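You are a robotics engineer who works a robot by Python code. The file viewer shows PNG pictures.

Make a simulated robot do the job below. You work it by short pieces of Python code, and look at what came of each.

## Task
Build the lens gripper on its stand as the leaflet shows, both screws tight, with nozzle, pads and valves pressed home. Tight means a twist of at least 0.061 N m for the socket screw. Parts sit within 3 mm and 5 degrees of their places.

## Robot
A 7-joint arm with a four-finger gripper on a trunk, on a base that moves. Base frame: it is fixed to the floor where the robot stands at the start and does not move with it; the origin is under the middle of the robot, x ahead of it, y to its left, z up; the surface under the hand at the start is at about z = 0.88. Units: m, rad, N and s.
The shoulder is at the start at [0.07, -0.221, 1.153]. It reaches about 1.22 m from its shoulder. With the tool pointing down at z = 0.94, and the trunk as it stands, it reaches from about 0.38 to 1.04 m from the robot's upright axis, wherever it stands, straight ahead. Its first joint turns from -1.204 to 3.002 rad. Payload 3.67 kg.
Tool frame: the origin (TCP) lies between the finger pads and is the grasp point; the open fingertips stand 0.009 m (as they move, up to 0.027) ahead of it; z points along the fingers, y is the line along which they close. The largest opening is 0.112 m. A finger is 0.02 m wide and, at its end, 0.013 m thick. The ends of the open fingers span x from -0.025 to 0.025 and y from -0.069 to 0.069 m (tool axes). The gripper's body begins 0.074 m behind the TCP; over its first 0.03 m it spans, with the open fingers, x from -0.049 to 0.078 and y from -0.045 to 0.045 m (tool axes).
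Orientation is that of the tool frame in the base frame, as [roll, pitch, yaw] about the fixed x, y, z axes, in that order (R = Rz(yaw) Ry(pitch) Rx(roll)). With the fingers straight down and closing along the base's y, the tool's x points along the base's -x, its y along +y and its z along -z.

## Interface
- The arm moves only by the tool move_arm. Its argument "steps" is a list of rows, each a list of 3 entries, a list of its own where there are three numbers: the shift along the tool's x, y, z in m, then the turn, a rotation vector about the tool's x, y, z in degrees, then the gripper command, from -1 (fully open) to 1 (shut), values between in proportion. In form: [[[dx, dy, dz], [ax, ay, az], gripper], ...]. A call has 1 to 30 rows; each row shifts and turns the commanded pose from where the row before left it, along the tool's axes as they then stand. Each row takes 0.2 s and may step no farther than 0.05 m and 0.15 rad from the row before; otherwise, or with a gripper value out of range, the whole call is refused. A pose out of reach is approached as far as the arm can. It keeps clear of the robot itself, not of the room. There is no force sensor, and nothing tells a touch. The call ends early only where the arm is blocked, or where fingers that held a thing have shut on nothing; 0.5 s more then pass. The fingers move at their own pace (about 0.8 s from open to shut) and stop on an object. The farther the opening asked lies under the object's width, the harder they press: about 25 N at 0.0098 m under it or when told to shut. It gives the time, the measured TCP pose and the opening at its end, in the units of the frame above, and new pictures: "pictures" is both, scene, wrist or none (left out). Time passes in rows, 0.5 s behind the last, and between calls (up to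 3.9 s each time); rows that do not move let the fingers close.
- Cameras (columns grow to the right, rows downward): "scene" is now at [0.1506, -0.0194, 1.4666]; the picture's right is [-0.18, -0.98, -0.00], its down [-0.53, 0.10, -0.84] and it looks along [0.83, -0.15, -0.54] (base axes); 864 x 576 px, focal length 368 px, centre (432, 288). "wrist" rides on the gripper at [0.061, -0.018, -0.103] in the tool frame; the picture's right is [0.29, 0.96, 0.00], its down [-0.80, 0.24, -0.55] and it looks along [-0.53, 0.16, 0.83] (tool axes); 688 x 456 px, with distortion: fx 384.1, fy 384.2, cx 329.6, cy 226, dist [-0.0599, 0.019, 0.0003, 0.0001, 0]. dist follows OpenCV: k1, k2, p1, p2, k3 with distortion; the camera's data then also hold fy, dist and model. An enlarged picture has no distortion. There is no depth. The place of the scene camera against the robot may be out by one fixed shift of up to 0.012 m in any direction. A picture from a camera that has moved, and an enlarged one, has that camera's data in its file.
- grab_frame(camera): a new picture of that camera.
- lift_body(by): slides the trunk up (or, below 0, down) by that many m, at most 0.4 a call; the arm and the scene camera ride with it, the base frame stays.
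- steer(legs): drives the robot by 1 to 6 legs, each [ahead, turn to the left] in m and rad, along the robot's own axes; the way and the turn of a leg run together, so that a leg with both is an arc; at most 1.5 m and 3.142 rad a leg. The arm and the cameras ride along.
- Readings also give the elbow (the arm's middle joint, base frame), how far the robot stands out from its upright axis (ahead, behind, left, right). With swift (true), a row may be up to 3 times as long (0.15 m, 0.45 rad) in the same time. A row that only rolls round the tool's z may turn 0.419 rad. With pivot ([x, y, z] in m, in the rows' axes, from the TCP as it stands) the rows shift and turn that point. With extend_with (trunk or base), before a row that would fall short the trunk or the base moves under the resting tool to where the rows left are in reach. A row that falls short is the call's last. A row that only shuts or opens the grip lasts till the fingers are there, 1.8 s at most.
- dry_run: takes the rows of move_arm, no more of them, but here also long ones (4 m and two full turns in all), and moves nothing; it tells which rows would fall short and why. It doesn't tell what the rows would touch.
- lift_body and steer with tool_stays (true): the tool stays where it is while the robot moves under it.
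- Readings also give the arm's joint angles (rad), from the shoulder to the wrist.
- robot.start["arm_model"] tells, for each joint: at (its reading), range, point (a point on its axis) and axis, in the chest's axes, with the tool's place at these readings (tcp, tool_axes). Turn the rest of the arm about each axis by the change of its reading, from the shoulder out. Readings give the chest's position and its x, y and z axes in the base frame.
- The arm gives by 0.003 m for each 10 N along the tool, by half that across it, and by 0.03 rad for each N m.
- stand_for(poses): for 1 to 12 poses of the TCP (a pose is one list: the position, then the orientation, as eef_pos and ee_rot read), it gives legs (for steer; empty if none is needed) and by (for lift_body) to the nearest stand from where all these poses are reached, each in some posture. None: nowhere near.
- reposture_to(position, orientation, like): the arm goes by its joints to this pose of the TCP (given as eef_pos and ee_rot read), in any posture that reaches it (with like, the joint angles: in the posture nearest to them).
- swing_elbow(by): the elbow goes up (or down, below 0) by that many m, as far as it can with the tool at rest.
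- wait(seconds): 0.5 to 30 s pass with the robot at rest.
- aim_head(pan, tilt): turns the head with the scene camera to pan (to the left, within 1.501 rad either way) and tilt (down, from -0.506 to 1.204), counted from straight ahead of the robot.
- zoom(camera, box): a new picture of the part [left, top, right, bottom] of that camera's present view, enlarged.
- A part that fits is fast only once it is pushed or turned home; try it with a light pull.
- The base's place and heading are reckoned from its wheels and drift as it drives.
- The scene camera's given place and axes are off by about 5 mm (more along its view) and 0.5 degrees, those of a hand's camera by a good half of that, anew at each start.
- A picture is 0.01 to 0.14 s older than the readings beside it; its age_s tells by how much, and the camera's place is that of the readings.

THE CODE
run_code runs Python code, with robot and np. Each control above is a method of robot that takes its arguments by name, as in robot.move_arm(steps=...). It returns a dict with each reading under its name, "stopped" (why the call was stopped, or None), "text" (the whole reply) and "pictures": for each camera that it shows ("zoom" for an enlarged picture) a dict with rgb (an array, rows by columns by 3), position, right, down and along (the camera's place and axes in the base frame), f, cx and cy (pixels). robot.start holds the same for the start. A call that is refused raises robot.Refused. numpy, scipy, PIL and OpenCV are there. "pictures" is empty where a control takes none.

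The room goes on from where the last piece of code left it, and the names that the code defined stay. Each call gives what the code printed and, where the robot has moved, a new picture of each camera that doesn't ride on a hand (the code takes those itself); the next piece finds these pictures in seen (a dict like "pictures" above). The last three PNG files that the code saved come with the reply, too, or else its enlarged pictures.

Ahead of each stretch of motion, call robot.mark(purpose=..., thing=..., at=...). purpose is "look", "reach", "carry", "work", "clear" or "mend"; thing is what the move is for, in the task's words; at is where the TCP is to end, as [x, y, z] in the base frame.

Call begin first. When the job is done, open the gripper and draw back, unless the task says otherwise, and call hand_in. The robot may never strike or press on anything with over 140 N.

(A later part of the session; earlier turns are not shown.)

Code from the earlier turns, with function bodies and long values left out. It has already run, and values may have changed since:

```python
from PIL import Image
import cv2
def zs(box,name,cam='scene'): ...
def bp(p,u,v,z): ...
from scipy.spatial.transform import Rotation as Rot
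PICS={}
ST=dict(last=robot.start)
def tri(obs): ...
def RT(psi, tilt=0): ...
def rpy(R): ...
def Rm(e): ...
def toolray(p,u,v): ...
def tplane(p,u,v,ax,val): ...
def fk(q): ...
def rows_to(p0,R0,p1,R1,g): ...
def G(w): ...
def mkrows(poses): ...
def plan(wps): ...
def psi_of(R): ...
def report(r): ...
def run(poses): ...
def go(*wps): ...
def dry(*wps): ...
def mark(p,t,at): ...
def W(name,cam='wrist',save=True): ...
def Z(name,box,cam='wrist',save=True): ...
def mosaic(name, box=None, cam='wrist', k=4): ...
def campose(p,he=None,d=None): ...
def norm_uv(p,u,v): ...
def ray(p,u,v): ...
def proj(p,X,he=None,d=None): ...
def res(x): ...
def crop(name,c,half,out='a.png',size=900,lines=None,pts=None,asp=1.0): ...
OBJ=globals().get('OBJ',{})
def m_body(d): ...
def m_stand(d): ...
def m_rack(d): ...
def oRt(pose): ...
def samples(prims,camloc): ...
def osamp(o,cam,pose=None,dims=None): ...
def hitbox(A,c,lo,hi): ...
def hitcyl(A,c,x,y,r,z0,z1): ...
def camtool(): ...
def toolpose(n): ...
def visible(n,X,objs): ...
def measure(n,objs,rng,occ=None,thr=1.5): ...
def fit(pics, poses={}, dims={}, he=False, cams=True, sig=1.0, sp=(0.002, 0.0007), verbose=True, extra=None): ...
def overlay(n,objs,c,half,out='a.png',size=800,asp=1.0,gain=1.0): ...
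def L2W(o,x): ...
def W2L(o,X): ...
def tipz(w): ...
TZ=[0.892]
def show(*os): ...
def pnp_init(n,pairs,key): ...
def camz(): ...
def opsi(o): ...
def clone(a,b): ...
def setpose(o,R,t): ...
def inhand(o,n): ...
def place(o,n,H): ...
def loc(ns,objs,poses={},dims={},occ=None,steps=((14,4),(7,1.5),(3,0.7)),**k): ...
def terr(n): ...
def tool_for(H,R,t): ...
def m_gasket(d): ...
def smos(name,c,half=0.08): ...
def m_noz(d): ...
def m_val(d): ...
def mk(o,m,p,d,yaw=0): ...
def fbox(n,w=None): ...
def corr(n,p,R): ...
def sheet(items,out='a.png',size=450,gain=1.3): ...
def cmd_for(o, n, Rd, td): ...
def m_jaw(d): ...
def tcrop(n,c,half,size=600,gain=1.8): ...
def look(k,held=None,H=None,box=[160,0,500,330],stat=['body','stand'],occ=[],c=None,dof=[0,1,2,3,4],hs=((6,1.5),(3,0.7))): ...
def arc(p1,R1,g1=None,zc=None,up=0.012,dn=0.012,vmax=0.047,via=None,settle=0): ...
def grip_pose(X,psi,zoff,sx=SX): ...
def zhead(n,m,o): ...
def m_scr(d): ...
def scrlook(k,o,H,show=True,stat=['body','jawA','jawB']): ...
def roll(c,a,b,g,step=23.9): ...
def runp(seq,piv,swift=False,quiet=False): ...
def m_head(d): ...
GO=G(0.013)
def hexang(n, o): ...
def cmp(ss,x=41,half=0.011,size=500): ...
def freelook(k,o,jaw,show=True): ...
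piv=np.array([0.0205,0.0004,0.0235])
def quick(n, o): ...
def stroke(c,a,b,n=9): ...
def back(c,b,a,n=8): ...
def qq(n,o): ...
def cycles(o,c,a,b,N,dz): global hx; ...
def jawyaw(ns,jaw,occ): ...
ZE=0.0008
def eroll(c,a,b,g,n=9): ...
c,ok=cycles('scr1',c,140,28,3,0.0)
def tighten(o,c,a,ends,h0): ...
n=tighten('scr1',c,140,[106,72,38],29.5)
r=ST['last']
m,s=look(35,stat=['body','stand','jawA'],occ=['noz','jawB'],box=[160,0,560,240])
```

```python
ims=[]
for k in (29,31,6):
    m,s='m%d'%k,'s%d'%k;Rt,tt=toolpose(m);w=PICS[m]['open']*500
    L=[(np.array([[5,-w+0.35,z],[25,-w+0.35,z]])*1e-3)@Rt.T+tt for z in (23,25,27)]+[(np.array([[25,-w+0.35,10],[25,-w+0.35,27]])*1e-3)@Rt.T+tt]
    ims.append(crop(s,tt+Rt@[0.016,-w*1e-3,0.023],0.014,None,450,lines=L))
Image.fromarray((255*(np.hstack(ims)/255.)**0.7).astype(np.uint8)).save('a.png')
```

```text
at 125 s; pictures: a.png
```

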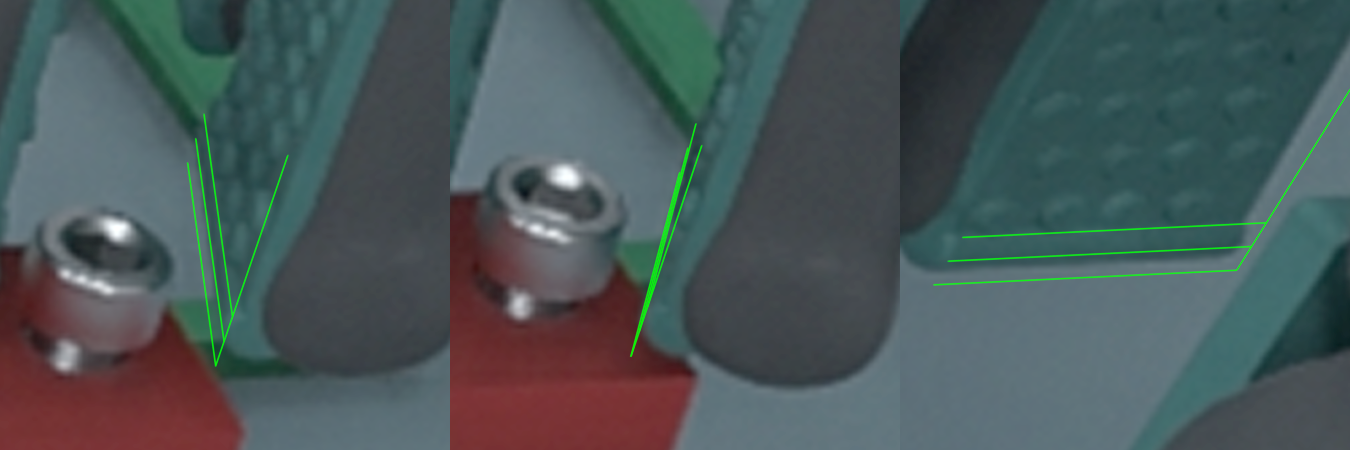

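```python
def tipz(w): return float(np.interp(w,[0,0.03,0.06,0.09,0.112],[0.0258,0.0262,0.024,0.017,0.009]))
c1=ST['p']+ST['R']@piv;cur=psi_of(ST['R'])
mark('mend','socket screw',c-RT(110)@piv)
ZE=0
r=runp([(c1,ST['R'].copy(),GO)]+eroll(c+[0,0,-0.001],cur,110,GO,6),piv,swift=True)
m,s=freelook(36,'scr1','jawA',True);jawyaw([m,s],'jawA',['noz','scr1'])
```

```text
t 126.9 stop None cmd [ 0.6519 -0.4665  0.9917] psi 110.0 err mm [-1.6 -0.2  0.3] mrad [ 1.3  2.2 -5.9] open 0.013 q7 0.698 chest 1.1524
{('m36', 'body'): (37, 0.65), ('m36', 'stand'): (42, 0.6), ('s36', 'body'): (257, 0.21), ('s36', 'stand'): (151, 0.39)}
m36 tool-cmd mm [-1.16  0.4   2.3 ] mrad [0.5 6.5 0.2]
{('m36', 'jawA'): (154, 0.35), ('s36', 'jawA'): (81, 0.65)}
{('z36', 'scr1'): (30, 0.64), ('s36', 'scr1'): (61, 0.93)}
in body [41.4179 -0.0576 55.4395] hand [19.7814  1.7014 28.3052] hex (np.float64(50.0), 1.17) jaw [[47.0, -0.1, 49.8], [20.8, -0.0, 88.7]]
{('m36', 'jawA'): (87, 0.62), ('s36', 'jawA'): (93, 0.39)}
jawA yaw 0.19 [[28.0, -0.01, 48.07], [40.0, 0.02, 48.1]]
at 127 s; pictures: scene, a.png
```

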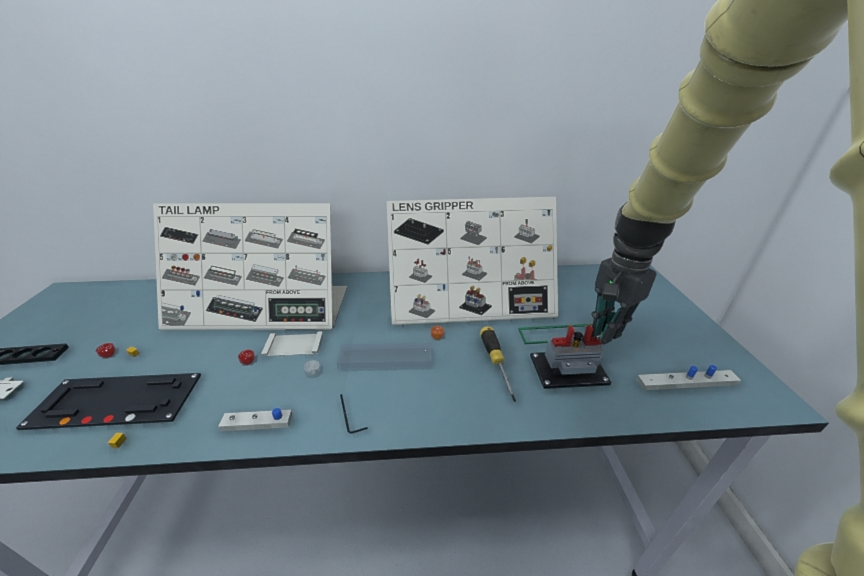

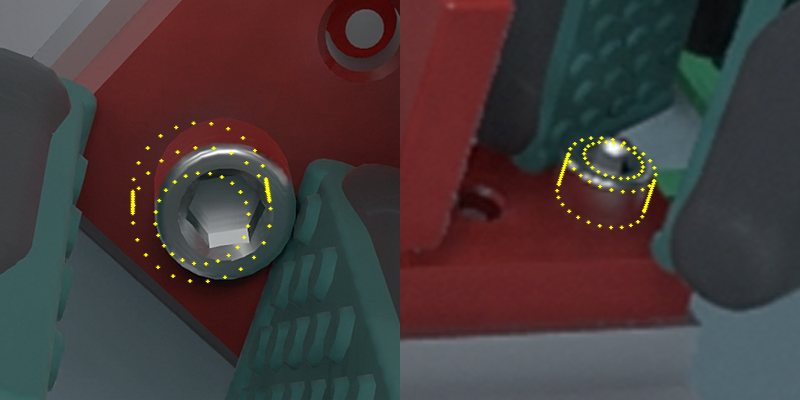

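```python
def setjaw(jaw,x=29.05,y=-0.15,yaw=0):
    sg=1 if jaw=='jawA' else -1
    OBJ[jaw]['pose'][:]=[*L2W('body',[x*sg,y,48.05]),0,0,OBJ['body']['pose'][5]+np.radians(yaw)+(0 if sg>0 else np.pi)]
loc([s],['body','stand'],poses={'body':[0,1,5]},occ=['noz','jawA','jawB'])
setjaw('jawA',yaw=-0.5);OBJ['scr1']['pose'][:3]=L2W('body',[41,0,56]);PICS[m]['d'][:]=0
loc([m],['jawA','scr1','body','stand'],occ=['noz'],steps=((30,10),(14,4),(7,1.5),(3,0.7)));terr(m)
loc([m,s],['jawA','scr1','body','stand'],poses={'jawA':[0,1,5],'scr1':[2]},occ=['noz','jawB'],steps=((5,1.5),(3,0.7)));terr(m)
jawyaw([m,s],'jawA',['noz','scr1']);print(W2L('body',OBJ['scr1']['pose'][:3]),inhand('scr1',m)[1],hexang('z36','scr1'),PICS[m]['d'])
sheet([(m,L2W('body',[36,0,58]),0.025,['jawA','body','scr1'])],size=500,gain=1.3)
```

```text
{('s36', 'body'): (255, 0.17), ('s36', 'stand'): (150, 0.4)}
{('m36', 'jawA'): (155, 0.57), ('m36', 'scr1'): (86, 0.62), ('m36', 'body'): (61, 0.61), ('m36', 'stand'): (45, 0.63)}
m36 tool-cmd mm [-1.42 -0.5   0.94] mrad [ 3.7  4.7 -4.3]
{('m36', 'jawA'): (155, 0.45), ('m36', 'scr1'): (72, 0.47), ('m36', 'body'): (60, 0.35), ('m36', 'stand'): (45, 0.94), ('s36', 'jawA'): (142, 0.38), ('s36', 'scr1'): (76, 0.58), ('s36', 'body'): (253, 0.16), ('s36', 'stand'): (150, 0.4)}
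m36 tool-cmd mm [-1.47 -0.46  0.67] mrad [ 3.1  4.5 -4.9]
{('m36', 'jawA'): (153, 0.43), ('s36', 'jawA'): (134, 0.37)}
jawA yaw -0.52 [[29.02, -0.28, 48.07], [41.02, -0.39, 48.1]]
[41.0013 -0.0002 55.4786] [0.0209 0.0027 0.0267] (np.float64(44.5), 1.57) [-0.0018  0.0024 -0.0016 -0.0008 -0.0001 -0.001 ]
at 127 s; pictures: a.png
```

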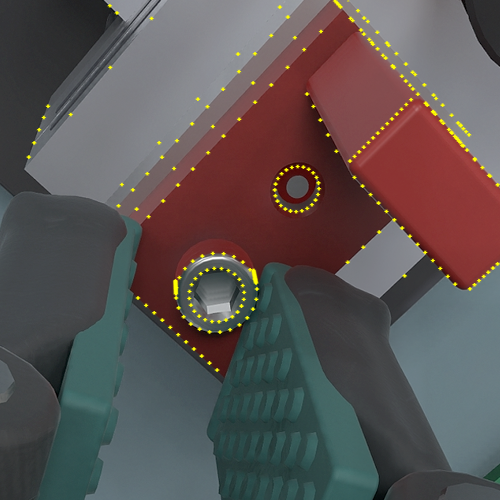

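```python
ST['p']=ST['p']+np.array([-0.0019,-0.0011,-0.0008]);ST['R']=Rot.from_rotvec([0.001,0.003,-0.004]).as_matrix()@ST['R']
c=L2W('body',[41,0,58.9])-[0.0004,0.0007,0.0015]
mark('work','socket screw',c-RT(60)@piv)
r=runp([(c,RT(104),GO),(c,RT(104),1)]+roll(c,104,87,1,8.5),piv)
print(qq('t1','scr1'))
if not r['stopped']:
    r=runp(roll(c,87,70,1,8.5),piv);print(qq('t2','scr1'))
Image.fromarray(np.hstack([tcrop(k,[0.02,0,0.023],0.009,350,1.6) for k in('t1','t2') if k in PICS])).save('a.png')
```

```text
t 128.3 stop None cmd [ 0.6439 -0.4675  0.9912] psi 87.0 err mm [0.8 0.2 0.9] mrad [-0.3 -5.6  5.6] open 0.0074 q7 0.949 chest 1.1524
(np.float64(31.0), array([20.7118,  0.3729, 26.6214]))
t 129.1 stop None cmd [ 0.638  -0.4662  0.9912] psi 70.0 err mm [-0.1  1.6  1.3] mrad [-3.9 -7.7  1.3] open 0.0083 q7 1.148 chest 1.1524
(np.float64(30.0), array([20.1177,  0.3647, 26.6214]))
at 129 s; pictures: scene, a.png
```

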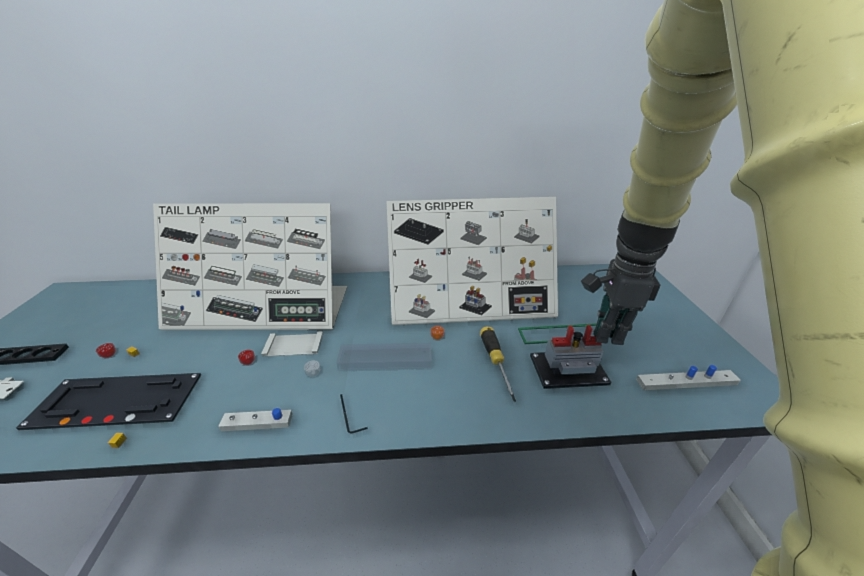

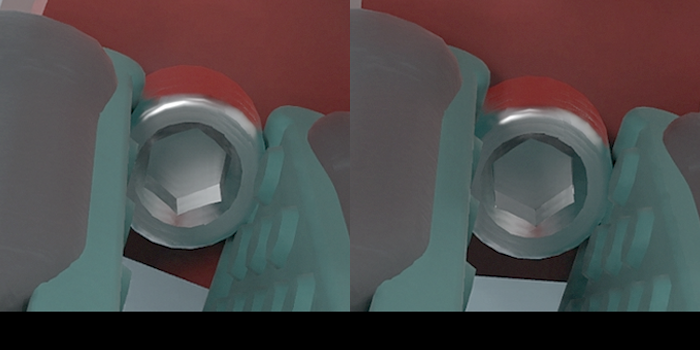

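```python
OBJ['scr2']['m']=m_head;OBJ['scr2']['pose'][2]=TZ[0]+0.0169
loc(['m23'],['scr2'],poses={'scr2':[0,1]},cams=False,steps=((5,1),(2,0.7)));print(hexang('m23','scr2'),hexang('m1','scr2'),W2L('rack',OBJ['scr2']['pose'][:3]))
h2=hexang('m1','scr2')[0];ps2=h2+180 if h2<45 else h2+120;print(ps2)
OBJ['scr2']['pose'][:3]=L2W('rack',[-40,0,16.9])
mark('clear','socket screw',ST['p']+[0,0,0.02])
go((None,None,G(0.016)))
pg,R=grip_pose(OBJ['scr2']['pose'][:3],ps2,0.0246,0.0203)
mark('reach','second socket screw',pg)
P=arc(pg+[0,0,0.010]-[0.0005,0.0006,0.0019],R,G(0.016),up=0.008,dn=0.02,zc=1.015)
print([ (np.round(W2L('body',p+R_@[0.02,0,0.026])).tolist(),round(psi_of(R_))) for p,R_,g in P[:8]])
```

```text
{('m23', 'scr2'): (69, 0.42)}
(np.float64(53.5), 1.35) (np.float64(54.0), 1.16) [-40.0519  -0.0265  16.9   ]
174.0
t 129.6 stop None cmd [ 0.638  -0.4662  0.9912] psi 70.0 err mm [0.4 1.4 0.9] mrad [-1.9 -5.3 -0.7] open 0.0159 q7 1.15 chest 1.1524
[([42.0, -1.0, 58.0], 70), ([42.0, -2.0, 67.0], 73), ([51.0, -7.0, 77.0], 82), ([66.0, -12.0, 79.0], 90), ([81.0, -18.0, 79.0], 98), ([97.0, -24.0, 79.0], 106), ([113.0, -29.0, 79.0], 114), ([130.0, -34.0, 79.0], 122)]
at 130 s; pictures: scene
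```

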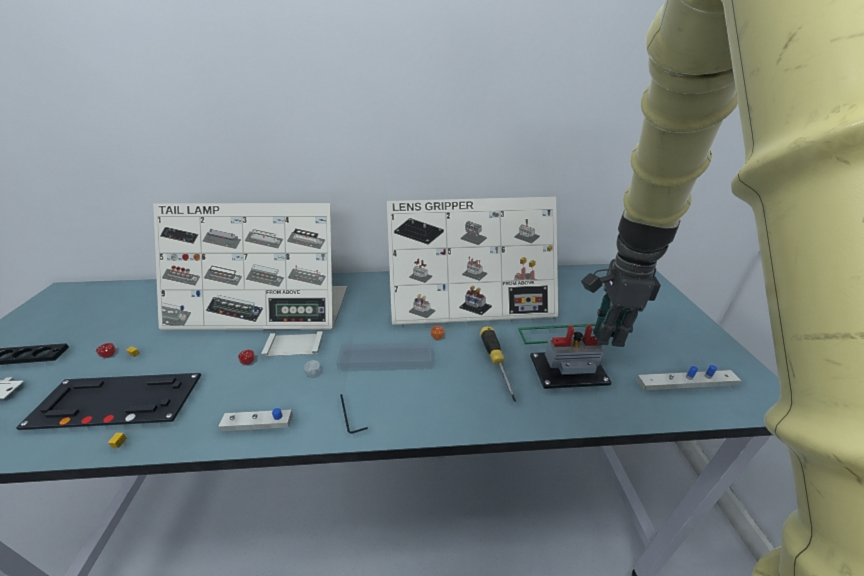

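```python
print(qq('t3','scr1'))
r=run(P+[P[-1]])
mosaic('m37',[160,20,560,240],k=4)
loc(['m37'],['rack','scr2','val1']);terr('m37');print(inhand('scr2','m37')[1],hexang('m37','scr2'))
smos('s37',L2W('stand',[0,0,60]))['tool']='m37'
loc(['s37'],['stand','body','jawA','jawB','scr1'],poses={**{o:[0,1,5] for o in['body','jawA','jawB']},'scr1':[2]},occ=['noz'],steps=((7,1.5),(3,0.7)))
jawyaw(['s37'],'jawA',['noz','scr1']);jawyaw(['s37'],'jawB',['noz']);print(W2L('body',OBJ['scr1']['pose'][:3]),W2L('stand',L2W('body',[[-24,0,0],[24,0,0]])))
sheet([('m37',OBJ['scr2']['pose'][:3],0.03,['scr2','rack']),('s37',L2W('body',[0,0,55]),0.06,['scr1'])],size=500)
```

```text
(np.float64(31.0), array([19.9862, -0.1912, 26.6176]))
t 133.3 stop None cmd [ 0.5987 -0.5916  0.9299] psi 174.0 err mm [0.7 0.2 2.9] mrad [ 2.4 -2.3  5.1] open 0.0159 q7 -0.171 chest 1.1522
{('m37', 'rack'): (34, 0.09), ('m37', 'scr2'): (85, 0.78), ('m37', 'val1'): (76, 0.45)}
m37 tool-cmd mm [0.21 0.28 1.55] mrad [ 1.3 -1.5  5.7]
[0.0201 0.0008 0.0342] (np.float64(54.0), 1.5)
{('s37', 'stand'): (149, 0.39), ('s37', 'body'): (264, 0.16), ('s37', 'jawA'): (165, 0.34), ('s37', 'jawB'): (182, 0.31), ('s37', 'scr1'): (65, 0.46)}
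{('s37', 'jawA'): (157, 0.32)}
jawA yaw -1.69 [[29.06, -0.34, 48.07], [41.05, -0.7, 48.1]]
{('s37', 'jawB'): (177, 0.29)}
jawB yaw -0.68 [[-28.85, 0.1, 47.93], [-40.85, 0.24, 47.9]]
[41.1942  0.1979 53.7325] [[-24.2867   0.2061  30.1851]
 [ 23.7117  -0.1755  30.0665]]
at 133 s; pictures: scene, a.png
```

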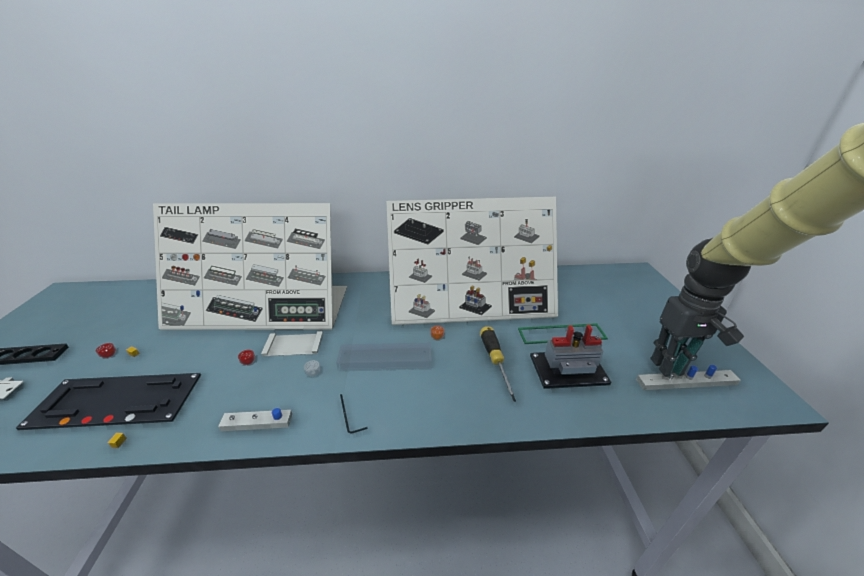

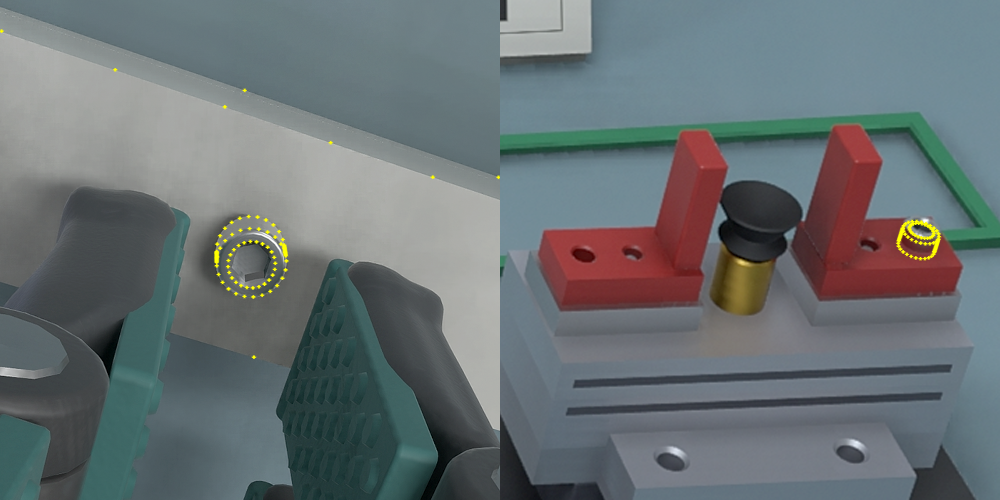

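```python
OBJ['scr1']['pose'][:3]=L2W('body',[41,0,55.9])
p,R=corr('m37',pg,RT(174))
r=go((p,RT(174),None,0.005),(None,None,1.0))
print(qq('t4','scr2'))
assert 0.0065<r['opening']<0.009
ph=inhand('sq','t4')[1];H=(np.diag([1.,-1,-1]),np.array([ph[0],0.00035,0.0246]));assert abs(ph[0]-0.0203)<0.0015
Rb=oRt(OBJ['body']['pose'])[0]
p,R=grip_pose(L2W('body',[-41,0,73.5]),317,0.0246,ph[0]);ES=np.array([0.0005,0.0006,0.0015])
mark('carry','second socket screw',p-[0,0,0.014])
P=arc(p-ES,R,up=0.018,dn=0.03,zc=1.065)
print([ (np.round(W2L('body',p+R_@[0.02,0,0.039])).tolist(),round(psi_of(R_))) for p,R_,g in P[5:]])
print(robot.dry_run(steps=mkrows(P))['text'])
Image.fromarray(tcrop('t4',[0.02,0,0.023],0.009,300,1.2)).save('a.png')
```

```text
t 134.5 stop None cmd [ 0.599  -0.5912  0.9203] psi 174.0 err mm [2.1 0.4 1.7] mrad [ 3.6 -0.4  3.1] open 0.0085 q7 -0.169 chest 1.1522
(np.float64(53.5), array([20.9753,  0.4734, 24.2476]))
[([198.0, -45.0, 73.0], 207), ([196.0, -43.0, 94.0], 215), ([188.0, -40.0, 113.0], 223), ([169.0, -37.0, 116.0], 231), ([149.0, -33.0, 116.0], 240), ([128.0, -30.0, 116.0], 248), ([107.0, -26.0, 116.0], 256), ([85.0, -22.0, 116.0], 265), ([64.0, -18.0, 116.0], 273), ([41.0, -14.0, 116.0], 281), ([19.0, -11.0, 116.0], 289), ([-5.0, -7.0, 116.0], 298), ([-27.0, -4.0, 112.0], 306), ([-40.0, -2.0, 94.0], 314), ([-41.0, -1.0, 74.0], 317), ([-41.0, -1.0, 62.0], 317), ([-41.0, -1.0, 58.0], 317)]
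every row is in reach
at 135 s; pictures: scene, a.png
```

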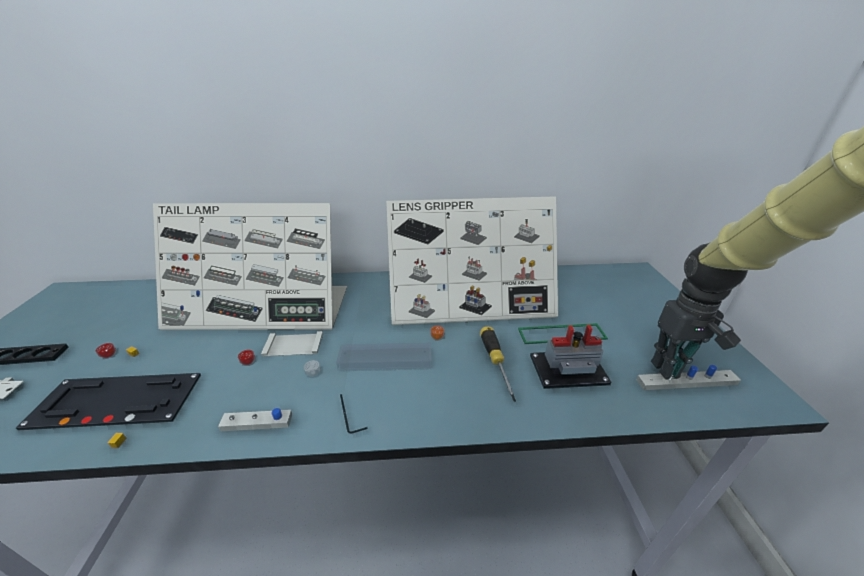

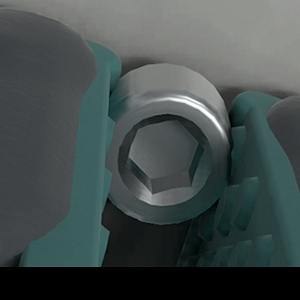

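```python
def tipz(w): return float(np.interp(w,[0,0.03,0.06,0.09,0.112],[0.0258,0.0262,0.024,0.017,0.009]))
r=run(P+[P[-1]]*2)
OBJ['scr2']['m']=m_scr
m,s=look(38,'scr2',H,stat=['body','stand','jawB','jawA'],occ=['noz'],dof=None,box=[160,0,560,240])
zhead('z38',m,'scr2')
loc(['z38',s],['scr2'],poses={'scr2':range(5)},cams=False,occ=['jawB'],steps=((7,2),(3,1),(2,0.7)));print(inhand('scr2',m)[1],W2L('body',L2W('scr2',[[0,0,5],[0,0,0],[0,0,-14]])))
c=OBJ['scr2']['pose'][:3]
sheet([('z38',c-[0,0,0.003],0.012,['scr2','jawB']),(s,c-[0,0,0.008],0.02,['scr2','jawB'])],size=500,gain=1.2)
```

```text
t 139.4 stop None cmd [ 0.6401 -0.3508  1.0071] psi 317.0 err mm [0.1 1.  1. ] mrad [4.6 1.2 5.5] open 0.0085 q7 -1.798 chest 1.1528
{('m38', 'body'): (110, 0.48), ('m38', 'stand'): (34, 0.86), ('m38', 'jawB'): (141, 0.49), ('m38', 'jawA'): (73, 0.9), ('s38', 'body'): (228, 0.16), ('s38', 'stand'): (150, 0.42), ('s38', 'jawB'): (60, 0.3), ('s38', 'jawA'): (183, 0.51)}
m38 tool-cmd mm [0.99 0.31 0.93] mrad [4.1 1.  5.4]
in hand [20.9753  0.35   24.6   ] slip [-0.  0. -0.] tilt [0.0041 0.001 ] in body [-40.955    0.5482  72.8562] yaw 54.41
{('z38', 'scr2'): (79, 0.29), ('s38', 'scr2'): (43, 0.81)}
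[0.0211 0.0004 0.024 ] [[-40.8955   0.5231  78.4852]
 [-40.8609   0.6058  73.486 ]
 [-40.7641   0.8375  59.4883]]
at 139 s; pictures: scene, a.png
```

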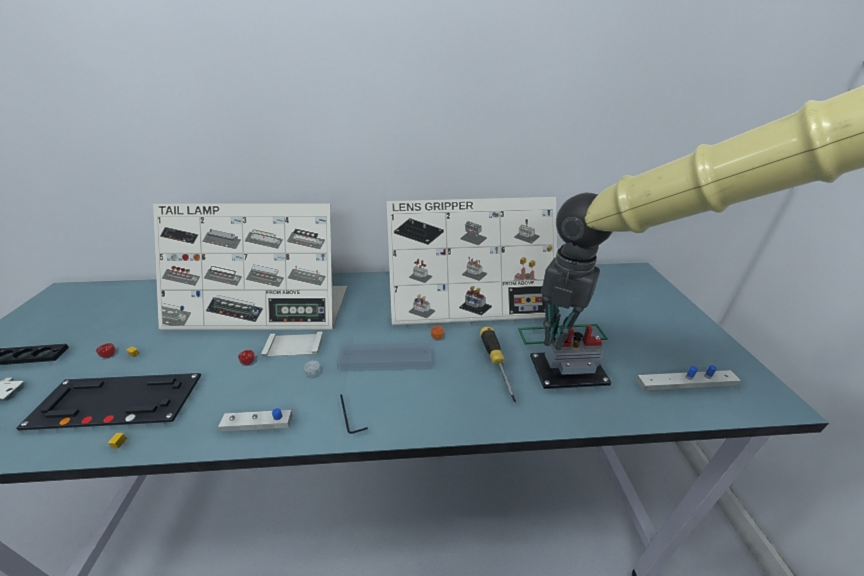

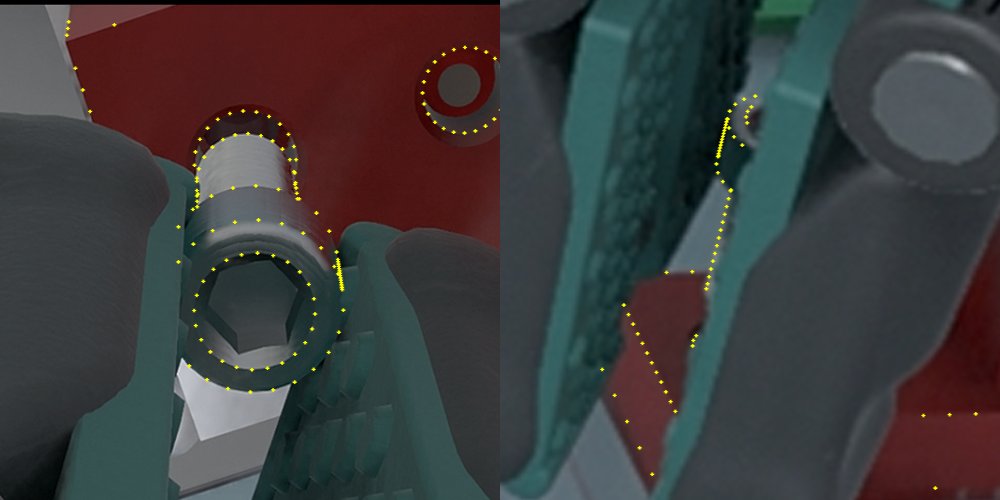

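```python
H=inhand('scr2',m);H[1][2]=0.0243;p=ST['p'].copy()
go((p+Rb@[-0.0001,-0.0006,-0.0025],None,None),(p+Rb@[-0.0001,-0.0006,-0.0055],None,None,0.0015),(p+Rb@[-0.0001,-0.0006,-0.0152],None,None,0.0025))
OBJ['scr2']['m']=m_head
m,s=scrlook(39,'scr2',H)
```

```text
t 141.0 stop None cmd [ 0.6395 -0.3506  0.9919] psi 317.0 err mm [0.3 1.1 2.6] mrad [2.5 0.4 3.5] open 0.0085 q7 -1.789 chest 1.1528
{('m39', 'body'): (39, 0.68), ('m39', 'jawA'): (18, 1.69), ('m39', 'jawB'): (55, 0.66), ('s39', 'body'): (231, 0.18), ('s39', 'jawA'): (182, 0.49), ('s39', 'jawB'): (36, 0.49)}
m39 tool-cmd mm [ 0.81 -1.12  0.89] mrad [5.3 1.4 2. ]
in hand [21.0753  0.3929 24.3   ] slip [ 0. -0. -0.] tilt [-0.0054 -0.0159] in body [-39.4987  -0.0473  57.8985] yaw 54.22
{('z39', 'scr2'): (61, 0.25), ('s39', 'scr2'): (19, 0.74)}
hand [21.103   0.4061 23.7677] 
 [[-39.5136   0.0161  63.4303]
 [-39.4704  -0.0311  58.4307]
 [-39.3492  -0.1634  44.4319]]
at 141 s; pictures: scene, a.png
```

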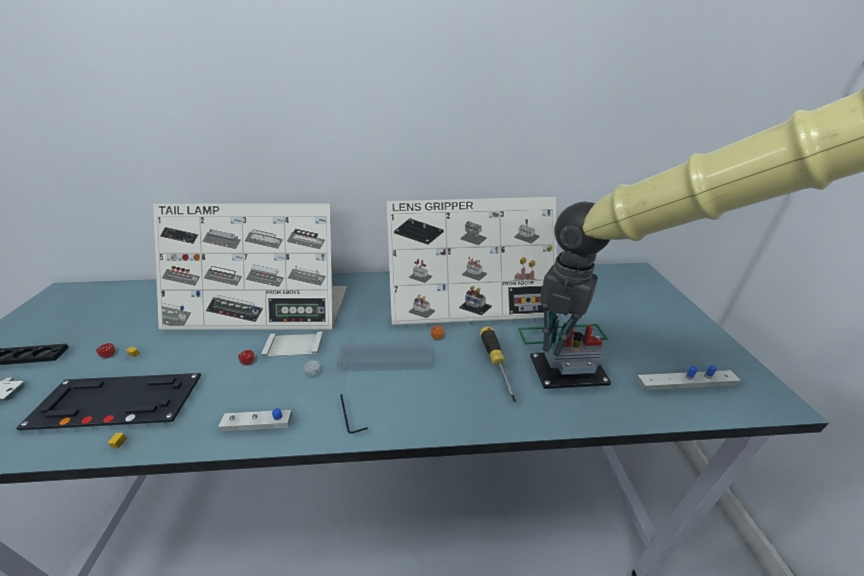

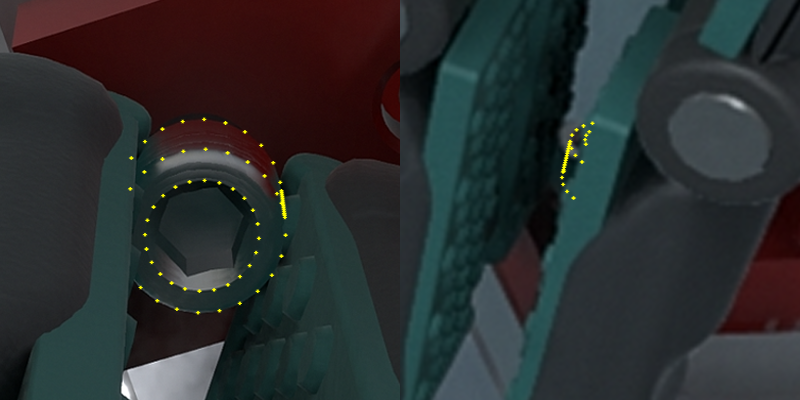

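```python
def init_d(n,e,er):
    p=PICS[n];R0,t0=campose(p,d=np.zeros(6));Rt=Rot.from_rotvec(np.array(er)*1e-3).as_matrix()@p['cR'];tt=p['cp']+np.array(e)*1e-3;Rc,tc=camtool()
    if p.get('d') is None: p['d']=np.zeros(6)
    p['d'][:]=np.r_[Rot.from_matrix(Rt@Rc@R0.T).as_rotvec(),tt+Rt@tc-t0]
init_d(m,[0.9,0.3,1.8],[4,1,4])
loc([m],['body','jawB','jawA','stand'],occ=['noz','scr2'],steps=((25,8),(14,4),(7,1.5),(3,0.7)));terr(m)
place('scr2',m,H);print(W2L('body',OBJ['scr2']['pose'][:3]),PICS[m]['d'])
sheet([(m,L2W('body',[-35,0,58]),0.025,['jawB','body'])],size=450,gain=1.3)
```

```text
{('m39', 'body'): (89, 0.51), ('m39', 'jawB'): (128, 0.69), ('m39', 'jawA'): (27, 0.88), ('m39', 'stand'): (15, 1.71)}
m39 tool-cmd mm [1.12 0.09 1.54] mrad [5.9 3.7 7.2]
[-40.8304   0.1173  58.5025] [0.0016 0.0016 0.0041 0.0016 0.0014 0.    ]
at 141 s; pictures: a.png
```

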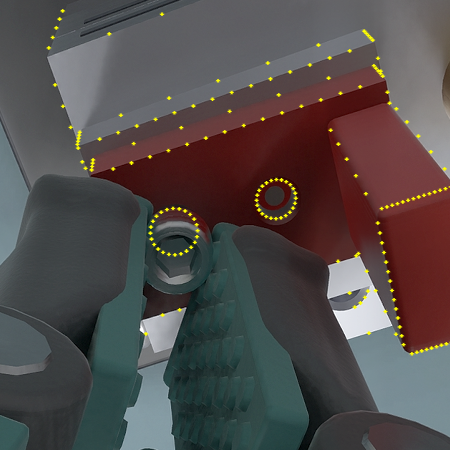

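```python
piv=np.array([0.0210,0.0004,0.0235]);c=ST['p']+ST['R']@piv+Rb@[-0.0001,-0.0001,-0.0004]
mark('work','second socket screw',c-RT(208)@piv)
print(qq('q0','scr2'))
r=runp([(c,RT(317),1)]+roll(c,317,208,1,8.5),piv);print(qq('q1','scr2'),r['joint angles'])
if not r['stopped']:
    c=ST['p']+ST['R']@piv+[0,0,0.0024];piv=np.array([0.0205,0.0004,0.0235])
    r=back(c,208,320);print(qq('q2','scr2'),r['joint angles'])
    m,s=freelook(40,'scr2','jawB',True)
```

```text
(np.float64(16.5), array([21.0385,  0.4345, 24.0954]))
t 144.2 stop None cmd [ 0.6733 -0.3556  0.9915] psi 208.0 err mm [ 1.3 -0.9  1.4] mrad [-5.5  0.5 -0.1] open 0.0085 q7 -0.332 chest 1.1533
(np.float64(29.5), array([20.9542,  0.0064, 23.7001])) [2.627, 0.326, -0.026, 1.953, -0.436, -0.691, -0.332]
t 146.7 stop None cmd [ 0.6391 -0.3516  0.9939] psi 320.0 err mm [0.4 0.7 2.2] mrad [ 1.4 -2.4  8.1] open 0.0129 q7 -1.833 chest 1.1516
(np.float64(27.5), array([20.44  ,  0.4187, 26.098 ])) [2.634, 0.724, 0.262, 2.039, -1.002, -0.949, -1.833]
{('m40', 'body'): (60, 0.94), ('m40', 'stand'): (12, 3.02), ('s40', 'body'): (235, 0.18), ('s40', 'stand'): (151, 0.34)}
m40 tool-cmd mm [-0.28  0.15  2.44] mrad [ 0.8 -0.9  7.6]
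{('m40', 'jawB'): (83, 0.45), ('s40', 'jawB'): (42, 0.27)}
{('z40', 'scr2'): (34, 0.63), ('s40', 'scr2'): (67, 0.89)}
in body [-40.9006  -0.286   59.0893] hand [21.5156 -0.1517 26.7569] hex (np.float64(10.5), 1.1) jaw [[-48.0, 0.6, 48.5], [-22.0, -1.7, 87.4]]
at 147 s; pictures: scene, a.png
```

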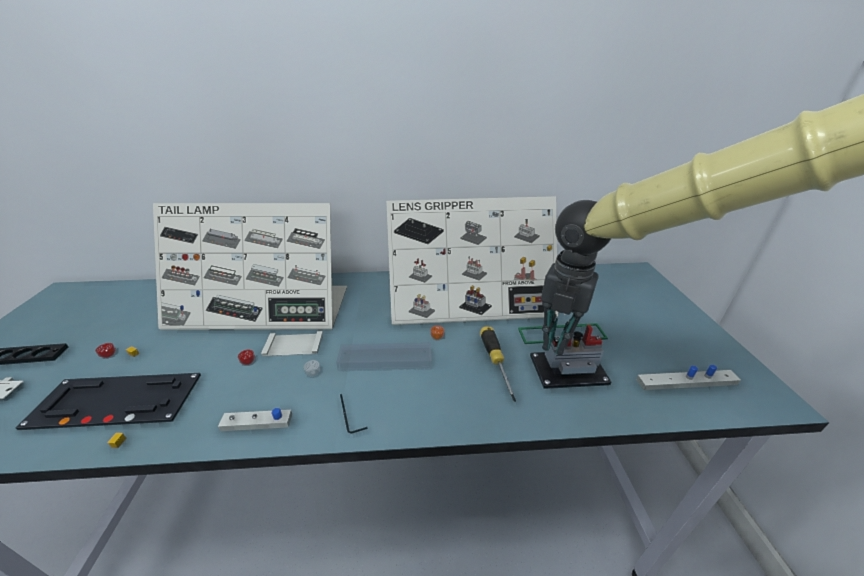

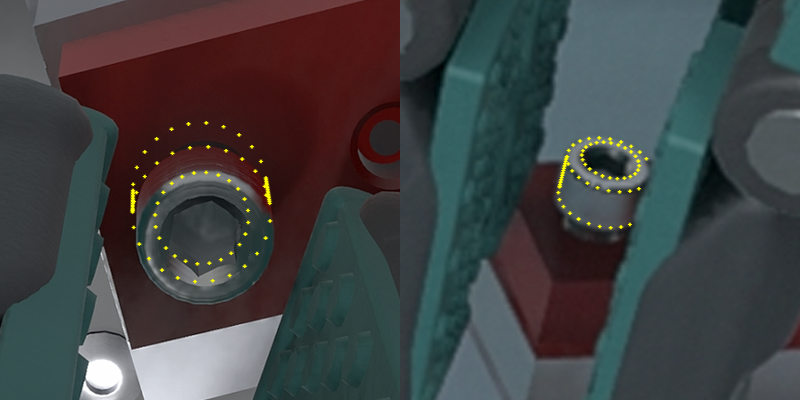

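```python
def coarse(n,objs,occ=None,rng=45,move=None):
    # best picture shift of the models' edges; applied to the camera (or to the part `move`)
    p=PICS[n];R,c=campose(p);V=cv2.GaussianBlur(np.sqrt(p['rgb'].astype(np.float32)+5)*20,(0,0),2.0)
    gx=cv2.Sobel(V,cv2.CV_32F,1,0)/8;gy=cv2.Sobel(V,cv2.CV_32F,0,1)/8;bl=cv2.dilate((p['rgb'].sum(2)==0).astype(np.uint8),np.ones((15,15),np.uint8))>0;gx[bl]=0;gy[bl]=0
    U=[];N=[];D=[]
    for o in objs:
        X,T=osamp(o,c);k=visible(n,X,list(objs)+list(occ or []));X,T=X[k],T[k]
        if len(X)==0: continue
        uv=proj(p,X);t=proj(p,X+T*1e-4)-uv;t/=np.linalg.norm(t,axis=1)[:,None];U.append(uv);N.append(np.c_[-t[:,1],t[:,0]]);D.append((X-c)@R[:,2])
    U,N,D=np.vstack(U),np.vstack(N),np.concatenate(D);d0=np.median(D);h,w=V.shape[:2];best=(-1,0,0)
    for dx in range(-rng,rng+1,2):
        for dy in range(-rng,rng+1,2):
            x=np.clip(np.round(U[:,0]+dx*d0/D).astype(int),0,w-1);y=np.clip(np.round(U[:,1]+dy*d0/D).astype(int),0,h-1)
            gn=np.linalg.norm(gx[y,x]*N[:,:1]+gy[y,x]*N[:,1:],axis=1);gt=np.linalg.norm(gx[y,x]*N[:,1:]-gy[y,x]*N[:,:1],axis=1)
            sc=np.sqrt(np.clip(gn-2*gt,0,15)).sum()
            if sc>best[0]: best=(sc,dx,dy)
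    v=R@np.array([best[1],best[2],0])*d0/p['f']
    if move:
        ray_=OBJ[move]['pose'][:3]-c;OBJ[move]['pose'][:3]+=v-ray_*v[2]/ray_[2]
    else:
        if p.get('d') is None: p['d']=np.zeros(6)
        p['d'][3:]-=v
    return best
def freelook(k,o,jaw,show=True,new=True):
    m,s,z='m%d'%k,'s%d'%k,'z%d'%k;sg=1 if jaw=='jawA' else -1;A=['body','stand','jawA','jawB']
    if new: mosaic(m,[240,20,560,230],k=4);smos(s,L2W('stand',[0,0,60]))['tool']=m
    coarse(m,A,['noz',o])
    loc([m,s],A,poses={'body':[0,1,5],'jawA':[0,1,5],'jawB':[0,1,5]},occ=['noz',o],steps=((7,2),(4,1),(2,0.7)));terr(m)
    OBJ[o]['pose'][3:5]=0;OBJ[o]['pose'][:2]=L2W('body',[41*sg,0,58])[:2]
    if new: zhead(z,m,o)
    loc([z,s],[o],poses={o:[0,1,2]},cams=False,occ=['jawA','jawB','body'],steps=((8,3),(4,1),(2,0.7)))
    print('in body',W2L('body',OBJ[o]['pose'][:3]),'hand',inhand(o,m)[1]*1e3,'hex',hexang(z,o),'jaw yaw %.2f'%((opsi(jaw)-opsi('body')+90)%180-90),np.round(W2L('body',L2W(jaw,[[0,0,0],[12,0,0]])),2).tolist())
    c=OBJ[o]['pose'][:3]
    sheet([(z,c+[0,0,0.002],0.012,[o]),(s,c,0.02,[o])],size=300,gain=1.2)
    return m,s
setjaw('jawB',28.9,0.1,-0.7);OBJ['scr2']['pose'][:3]=L2W('body',[-41,0,58.4])
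m,s=freelook(40,'scr2','jawB',new=False)
```

```text
{('m40', 'body'): (105, 0.23), ('m40', 'stand'): (20, 0.14), ('m40', 'jawA'): (38, 0.25), ('m40', 'jawB'): (125, 0.33), ('s40', 'body'): (236, 0.17), ('s40', 'stand'): (146, 0.33), ('s40', 'jawA'): (172, 0.43), ('s40', 'jawB'): (46, 0.12)}
m40 tool-cmd mm [ 1.42 -0.14  2.17] mrad [ 1.1 -3.1  9. ]
{('z40', 'scr2'): (88, 0.54), ('s40', 'scr2'): (63, 0.56)}
in body [-40.9969   0.1307  58.982 ] hand [20.2709  0.4751 26.6206] hex (np.float64(28.0), 1.67) jaw yaw -1.49 [[-28.84, 0.04, 48.05], [-40.83, 0.36, 48.02]]
at 147 s; pictures: a.png
```

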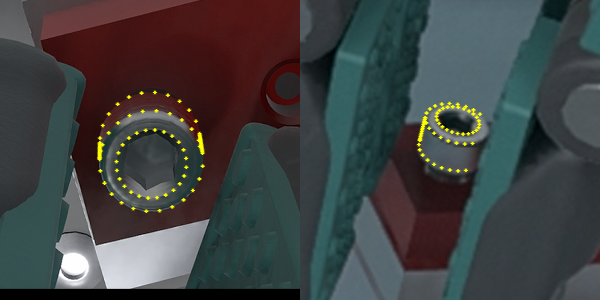

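```python
def quick(n,o):
    mosaic(n,[270,75,384,151],k=6);clone(o,'sq');place('sq',n,(np.diag([1.,-1,-1]),np.array([0.0205,0.0004,0.0265])))
    OBJ['sq']['pose'][3:5]=0;coarse(n,['sq'],move='sq')
    loc([n],['sq'],poses={'sq':[0,1]},cams=False,steps=((5,1),(2,0.7)))
    return hexang(n,'sq')
ZE=-0.0003;hx=28.0
c,ok=cycles('scr2',c,320,208,4,-0.00027)
if ok: OBJ['scr2']['pose'][2]-=0.001;m,s=freelook(41,'scr2','jawB')
else: Image.fromarray(np.hstack([tcrop(n,[0.02,0,0.023],0.009,300,1.6) for n in('q1','q2')])).save('a.png')
```

```text
t 149.3 stop None cmd [ 0.6728 -0.3558  0.9936] psi 208.0 err mm [1.  0.5 1.2] mrad [-2.4  3.3 -2.1] open 0.0068 q7 -0.33 chest 1.1518
   stroke lost -8.5 [20.3033  0.4272 26.4992]
t 151.8 stop None cmd [ 0.6391 -0.3516  0.9937] psi 320.0 err mm [ 0.1 -0.2  1.4] mrad [ 0.6 -1.8  2.1] open 0.0125 q7 -1.824 chest 1.1532
   back turned 1.5 [20.1381  0.3866 26.5001]
t 154.4 stop None cmd [ 0.6728 -0.3558  0.9934] psi 208.0 err mm [-0.8  1.1  1.1] mrad [ 0.5  0.3 -0.1] open 0.0073 q7 -0.326 chest 1.1524
   stroke lost -8.0 [19.6827  0.5095 26.4999]
t 156.9 stop None cmd [ 0.6391 -0.3516  0.9934] psi 320.0 err mm [-0.1  0.3  1.9] mrad [ 1.9 -0.3  7.1] open 0.0123 q7 -1.824 chest 1.1527
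   back turned 0.0 [20.303   0.7454 26.5   ]
t 159.5 stop None cmd [ 0.6728 -0.3558  0.9931] psi 208.0 err mm [ 0.9 -0.3  2.6] mrad [ 5.5 -2.7 -7.1] open 0.0074 q7 -0.314 chest 1.1514
   stroke lost -7.0 [20.6508  0.3178 26.4993]
t 162.1 stop None cmd [ 0.6391 -0.3516  0.9931] psi 320.0 err mm [0.2 0.2 1.4] mrad [-1.5 -2.7  7.1] open 0.0121 q7 -1.819 chest 1.1537
   back turned -1.5 [20.9606  1.3585 26.4998]
t 164.7 stop None cmd [ 0.6728 -0.3558  0.9928] psi 208.0 err mm [2.3 0.5 2.7] mrad [-2.8  1.9 -1.1] open 0.0072 q7 -0.309 chest 1.1523
   stroke lost -8.0 [20.5562  0.4085 26.5001]
t 167.1 stop None cmd [ 0.6391 -0.3516  0.9929] psi 320.0 err mm [0.6 0.  1.5] mrad [ 1.4 -2.4  9.1] open 0.0126 q7 -1.819 chest 1.1524
   back turned -1.0 [20.1746  0.8287 26.4971]
{('m41', 'body'): (99, 0.18), ('m41', 'stand'): (18, 0.27), ('m41', 'jawA'): (33, 0.45), ('m41', 'jawB'): (121, 0.33), ('s41', 'body'): (227, 0.16), ('s41', 'stand'): (145, 0.36), ('s41', 'jawA'): (171, 0.44), ('s41', 'jawB'): (44, 0.16)}
m41 tool-cmd mm [ 1.78 -0.17  2.45] mrad [ 1.7 -4.3  7.5]
{('z41', 'scr2'): (87, 0.55), ('s41', 'scr2'): (59, 0.65)}
in body [-41.0125   0.0815  57.7938] hand [20.      0.8876 27.0207] hex (np.float64(28.0), 1.69) jaw yaw -0.93 [[-29.02, 0.16, 48.05], [-41.02, 0.35, 48.02]]
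at 167 s; pictures: scene, a.png
```

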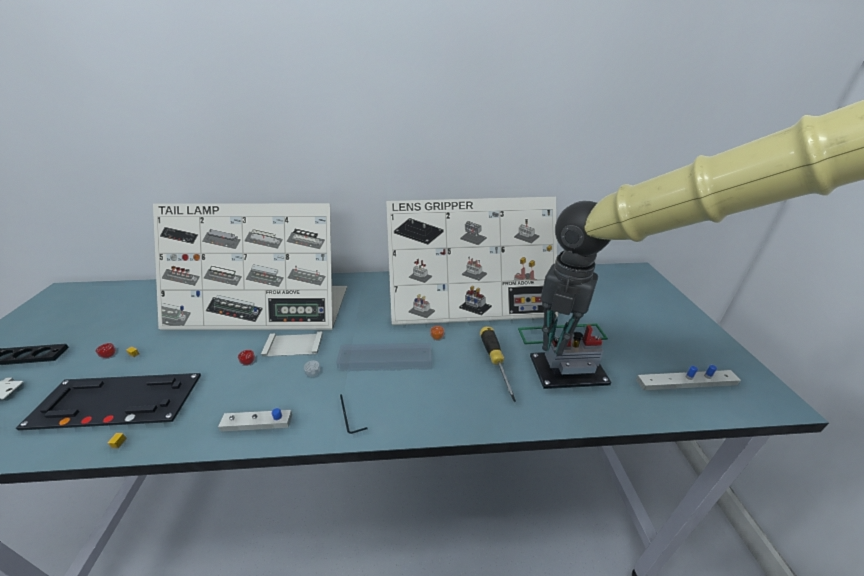

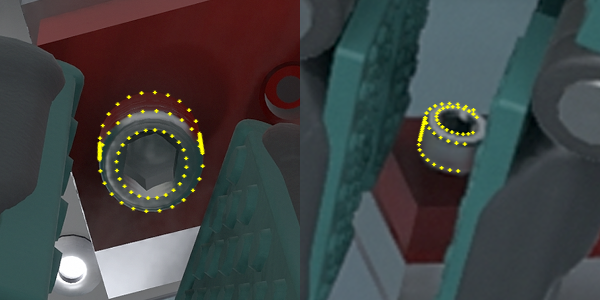

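```python
hx=28.0;c=c+[-0.0003,0.0002,-0.0003]
c,ok=cycles('scr2',c,320,208,6,-0.00027)
if ok: OBJ['scr2']['pose'][2]-=0.0016;m,s=freelook(42,'scr2','jawB')
else: Image.fromarray(np.hstack([tcrop(n,[0.02,0,0.023],0.009,300,1.6) for n in('q1','q2')])).save('a.png')
```

```text
t 169.6 stop None cmd [ 0.6725 -0.3556  0.9923] psi 208.0 err mm [0.4 0.  3. ] mrad [ 1.9 -2.4  0.9] open 0.0074 q7 -0.291 chest 1.1522
   stroke lost -8.0 [20.3633  0.3242 26.5   ]
t 172.1 stop None cmd [ 0.6388 -0.3514  0.9923] psi 320.0 err mm [1.6 1.6 2.8] mrad [ 1.6 -5.2  7.1] open 0.0123 q7 -1.813 chest 1.152
   back turned 0.0 [20.5861  0.9147 26.4981]
t 174.7 stop None cmd [ 0.6725 -0.3556  0.992 ] psi 208.0 err mm [ 0.4 -0.6  4.5] mrad [ 2.8 -6.5  1.9] open 0.0073 q7 -0.293 chest 1.153
   stroke lost -7.0 [20.9224  0.2556 26.4969]
t 177.2 stop None cmd [ 0.6388 -0.3514  0.992 ] psi 320.0 err mm [ 0.  -0.7  3.3] mrad [ 2.2 -4.5  6.1] open 0.0125 q7 -1.81 chest 1.1528
   back turned -0.5 [20.9516  0.4078 26.5017]
t 179.8 stop None cmd [ 0.6725 -0.3556  0.9917] psi 208.0 err mm [ 1.5 -0.2  3.4] mrad [ 1.5 -1.5  3.9] open 0.0071 q7 -0.283 chest 1.1516
   stroke lost -7.5 [20.5281  0.3106 26.4997]
t 182.4 stop None cmd [ 0.6388 -0.3514  0.9918] psi 320.0 err mm [ 0.6 -0.5  3.1] mrad [ 0.2 -5.4  8.1] open 0.0125 q7 -1.806 chest 1.1517
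   back turned 0.0 [21.8046  0.28   26.506 ]
t 185.1 stop None cmd [ 0.6725 -0.3556  0.9915] psi 208.0 err mm [1.7 0.9 2.5] mrad [-1.8 -2.1  3.9] open 0.0072 q7 -0.274 chest 1.1517
   stroke lost -7.5 [21.3726  0.3255 26.4997]
t 187.5 stop None cmd [ 0.6388 -0.3514  0.9915] psi 320.0 err mm [ 0.2 -0.2  3.9] mrad [ 1.5 -3.8  8.1] open 0.0125 q7 -1.805 chest 1.1535
   back turned -0.5 [20.5323  1.1124 26.4986]
t 190.1 stop None cmd [ 0.6725 -0.3556  0.9912] psi 208.0 err mm [0.3 1.2 3.9] mrad [-1.   0.6  6.9] open 0.0072 q7 -0.265 chest 1.1526
   stroke lost -7.0 [21.0192  0.222  26.5002]
t 192.5 stop None cmd [ 0.6388 -0.3514  0.9912] psi 320.0 err mm [ 1.9 -0.8  4.5] mrad [ 1.6 -5.2  9.1] open 0.0124 q7 -1.803 chest 1.1529
   back turned -1.0 [20.3468  0.6513 26.4988]
t 195.3 stop None cmd [ 0.6725 -0.3556  0.9909] psi 208.0 err mm [0.7 0.6 5.6] mrad [ 1.8 -2.5  0.9] open 0.0001 q7 -0.258 chest 1.1517
   stroke lost 22.0 [19.804  -0.2183 26.5018]
at 195 s; pictures: scene, a.png
```

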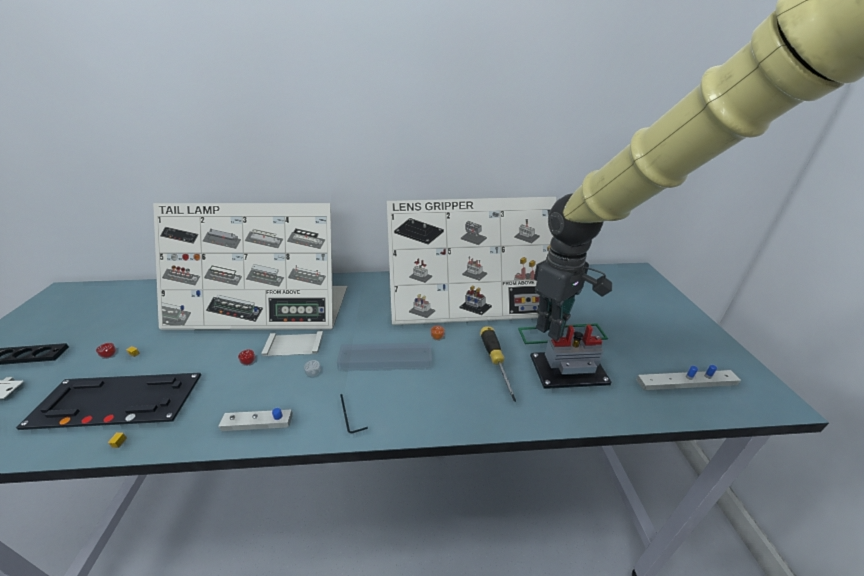

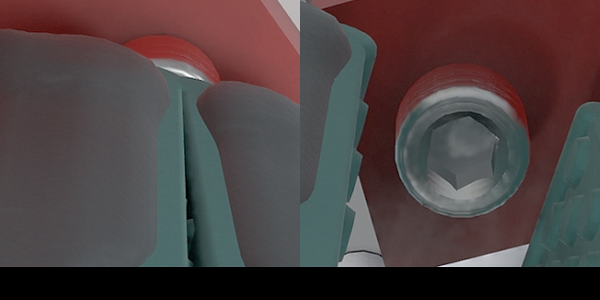

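```python
def mkrows(poses):
    p,R=ST['p'].copy(),ST['R'].copy();rows=[]
    for p1,R1,g in poses:
        d=np.round(R.T@(p1-p),4);a=np.round(Rot.from_matrix(R.T@R1).as_rotvec(degrees=True),2)
        rows.append([d.tolist(),a.tolist(),float(g)]);p,R=p+R@d,R@Rot.from_rotvec(a,degrees=True).as_matrix()
    return rows
def runp(seq,piv,swift=False,quiet=False):
    piv=np.array(piv);R=ST['R'].copy();c=ST['p']+R@piv;rows=[]
    for c1,R1,g in seq:
        d=np.round(R.T@(c1-c),4);a=np.round(Rot.from_matrix(R.T@R1).as_rotvec(degrees=True),2)
        rows.append([d.tolist(),a.tolist(),float(g)]);c,R=c+R@d,R@Rot.from_rotvec(a,degrees=True).as_matrix()
    r=robot.move_arm(steps=rows,pivot=piv.tolist(),**({'swift':True} if swift else {}))
    ST['p'],ST['R'],ST['g']=c-R1@piv,R1.copy(),g;report(r)
    if r['stopped']: print(r['text'])
    return r
ST['p']=ST['p']+[0,0,0.003];ZE=0
c=c+[0,0,0.0002]
mark('mend','second socket screw',c-RT(320)@piv)
r=back(c,208,320);print(qq('q2','scr2'))
OBJ['scr2']['pose'][2]-=0.0014;m,s=freelook(42,'scr2','jawB')
```

```text
t 198.0 stop None cmd [ 0.6388 -0.3514  0.9914] psi 320.0 err mm [1.1 0.5 1.5] mrad [ 1.1  0.4 10.1] open 0.0131 q7 -1.801 chest 1.1526
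(np.float64(52.5), array([20.3281,  0.2915, 26.5   ]))
{('m42', 'body'): (100, 0.32), ('m42', 'stand'): (21, 0.48), ('m42', 'jawA'): (32, 0.44), ('m42', 'jawB'): (113, 0.28), ('s42', 'body'): (232, 0.18), ('s42', 'stand'): (145, 0.34), ('s42', 'jawA'): (171, 0.43), ('s42', 'jawB'): (45, 0.24)}
m42 tool-cmd mm [ 1.01 -0.05  1.53] mrad [ 0.1 -0.5  8.1]
{('z42', 'scr2'): (88, 0.48), ('s42', 'scr2'): (66, 0.82)}
in body [-40.9802   0.0978  56.4575] hand [20.4668  0.2362 25.9485] hex (np.float64(53.0), 1.63) jaw yaw -0.06 [[-29.19, 0.23, 48.05], [-41.19, 0.25, 48.02]]
at 198 s; pictures: scene, a.png
```

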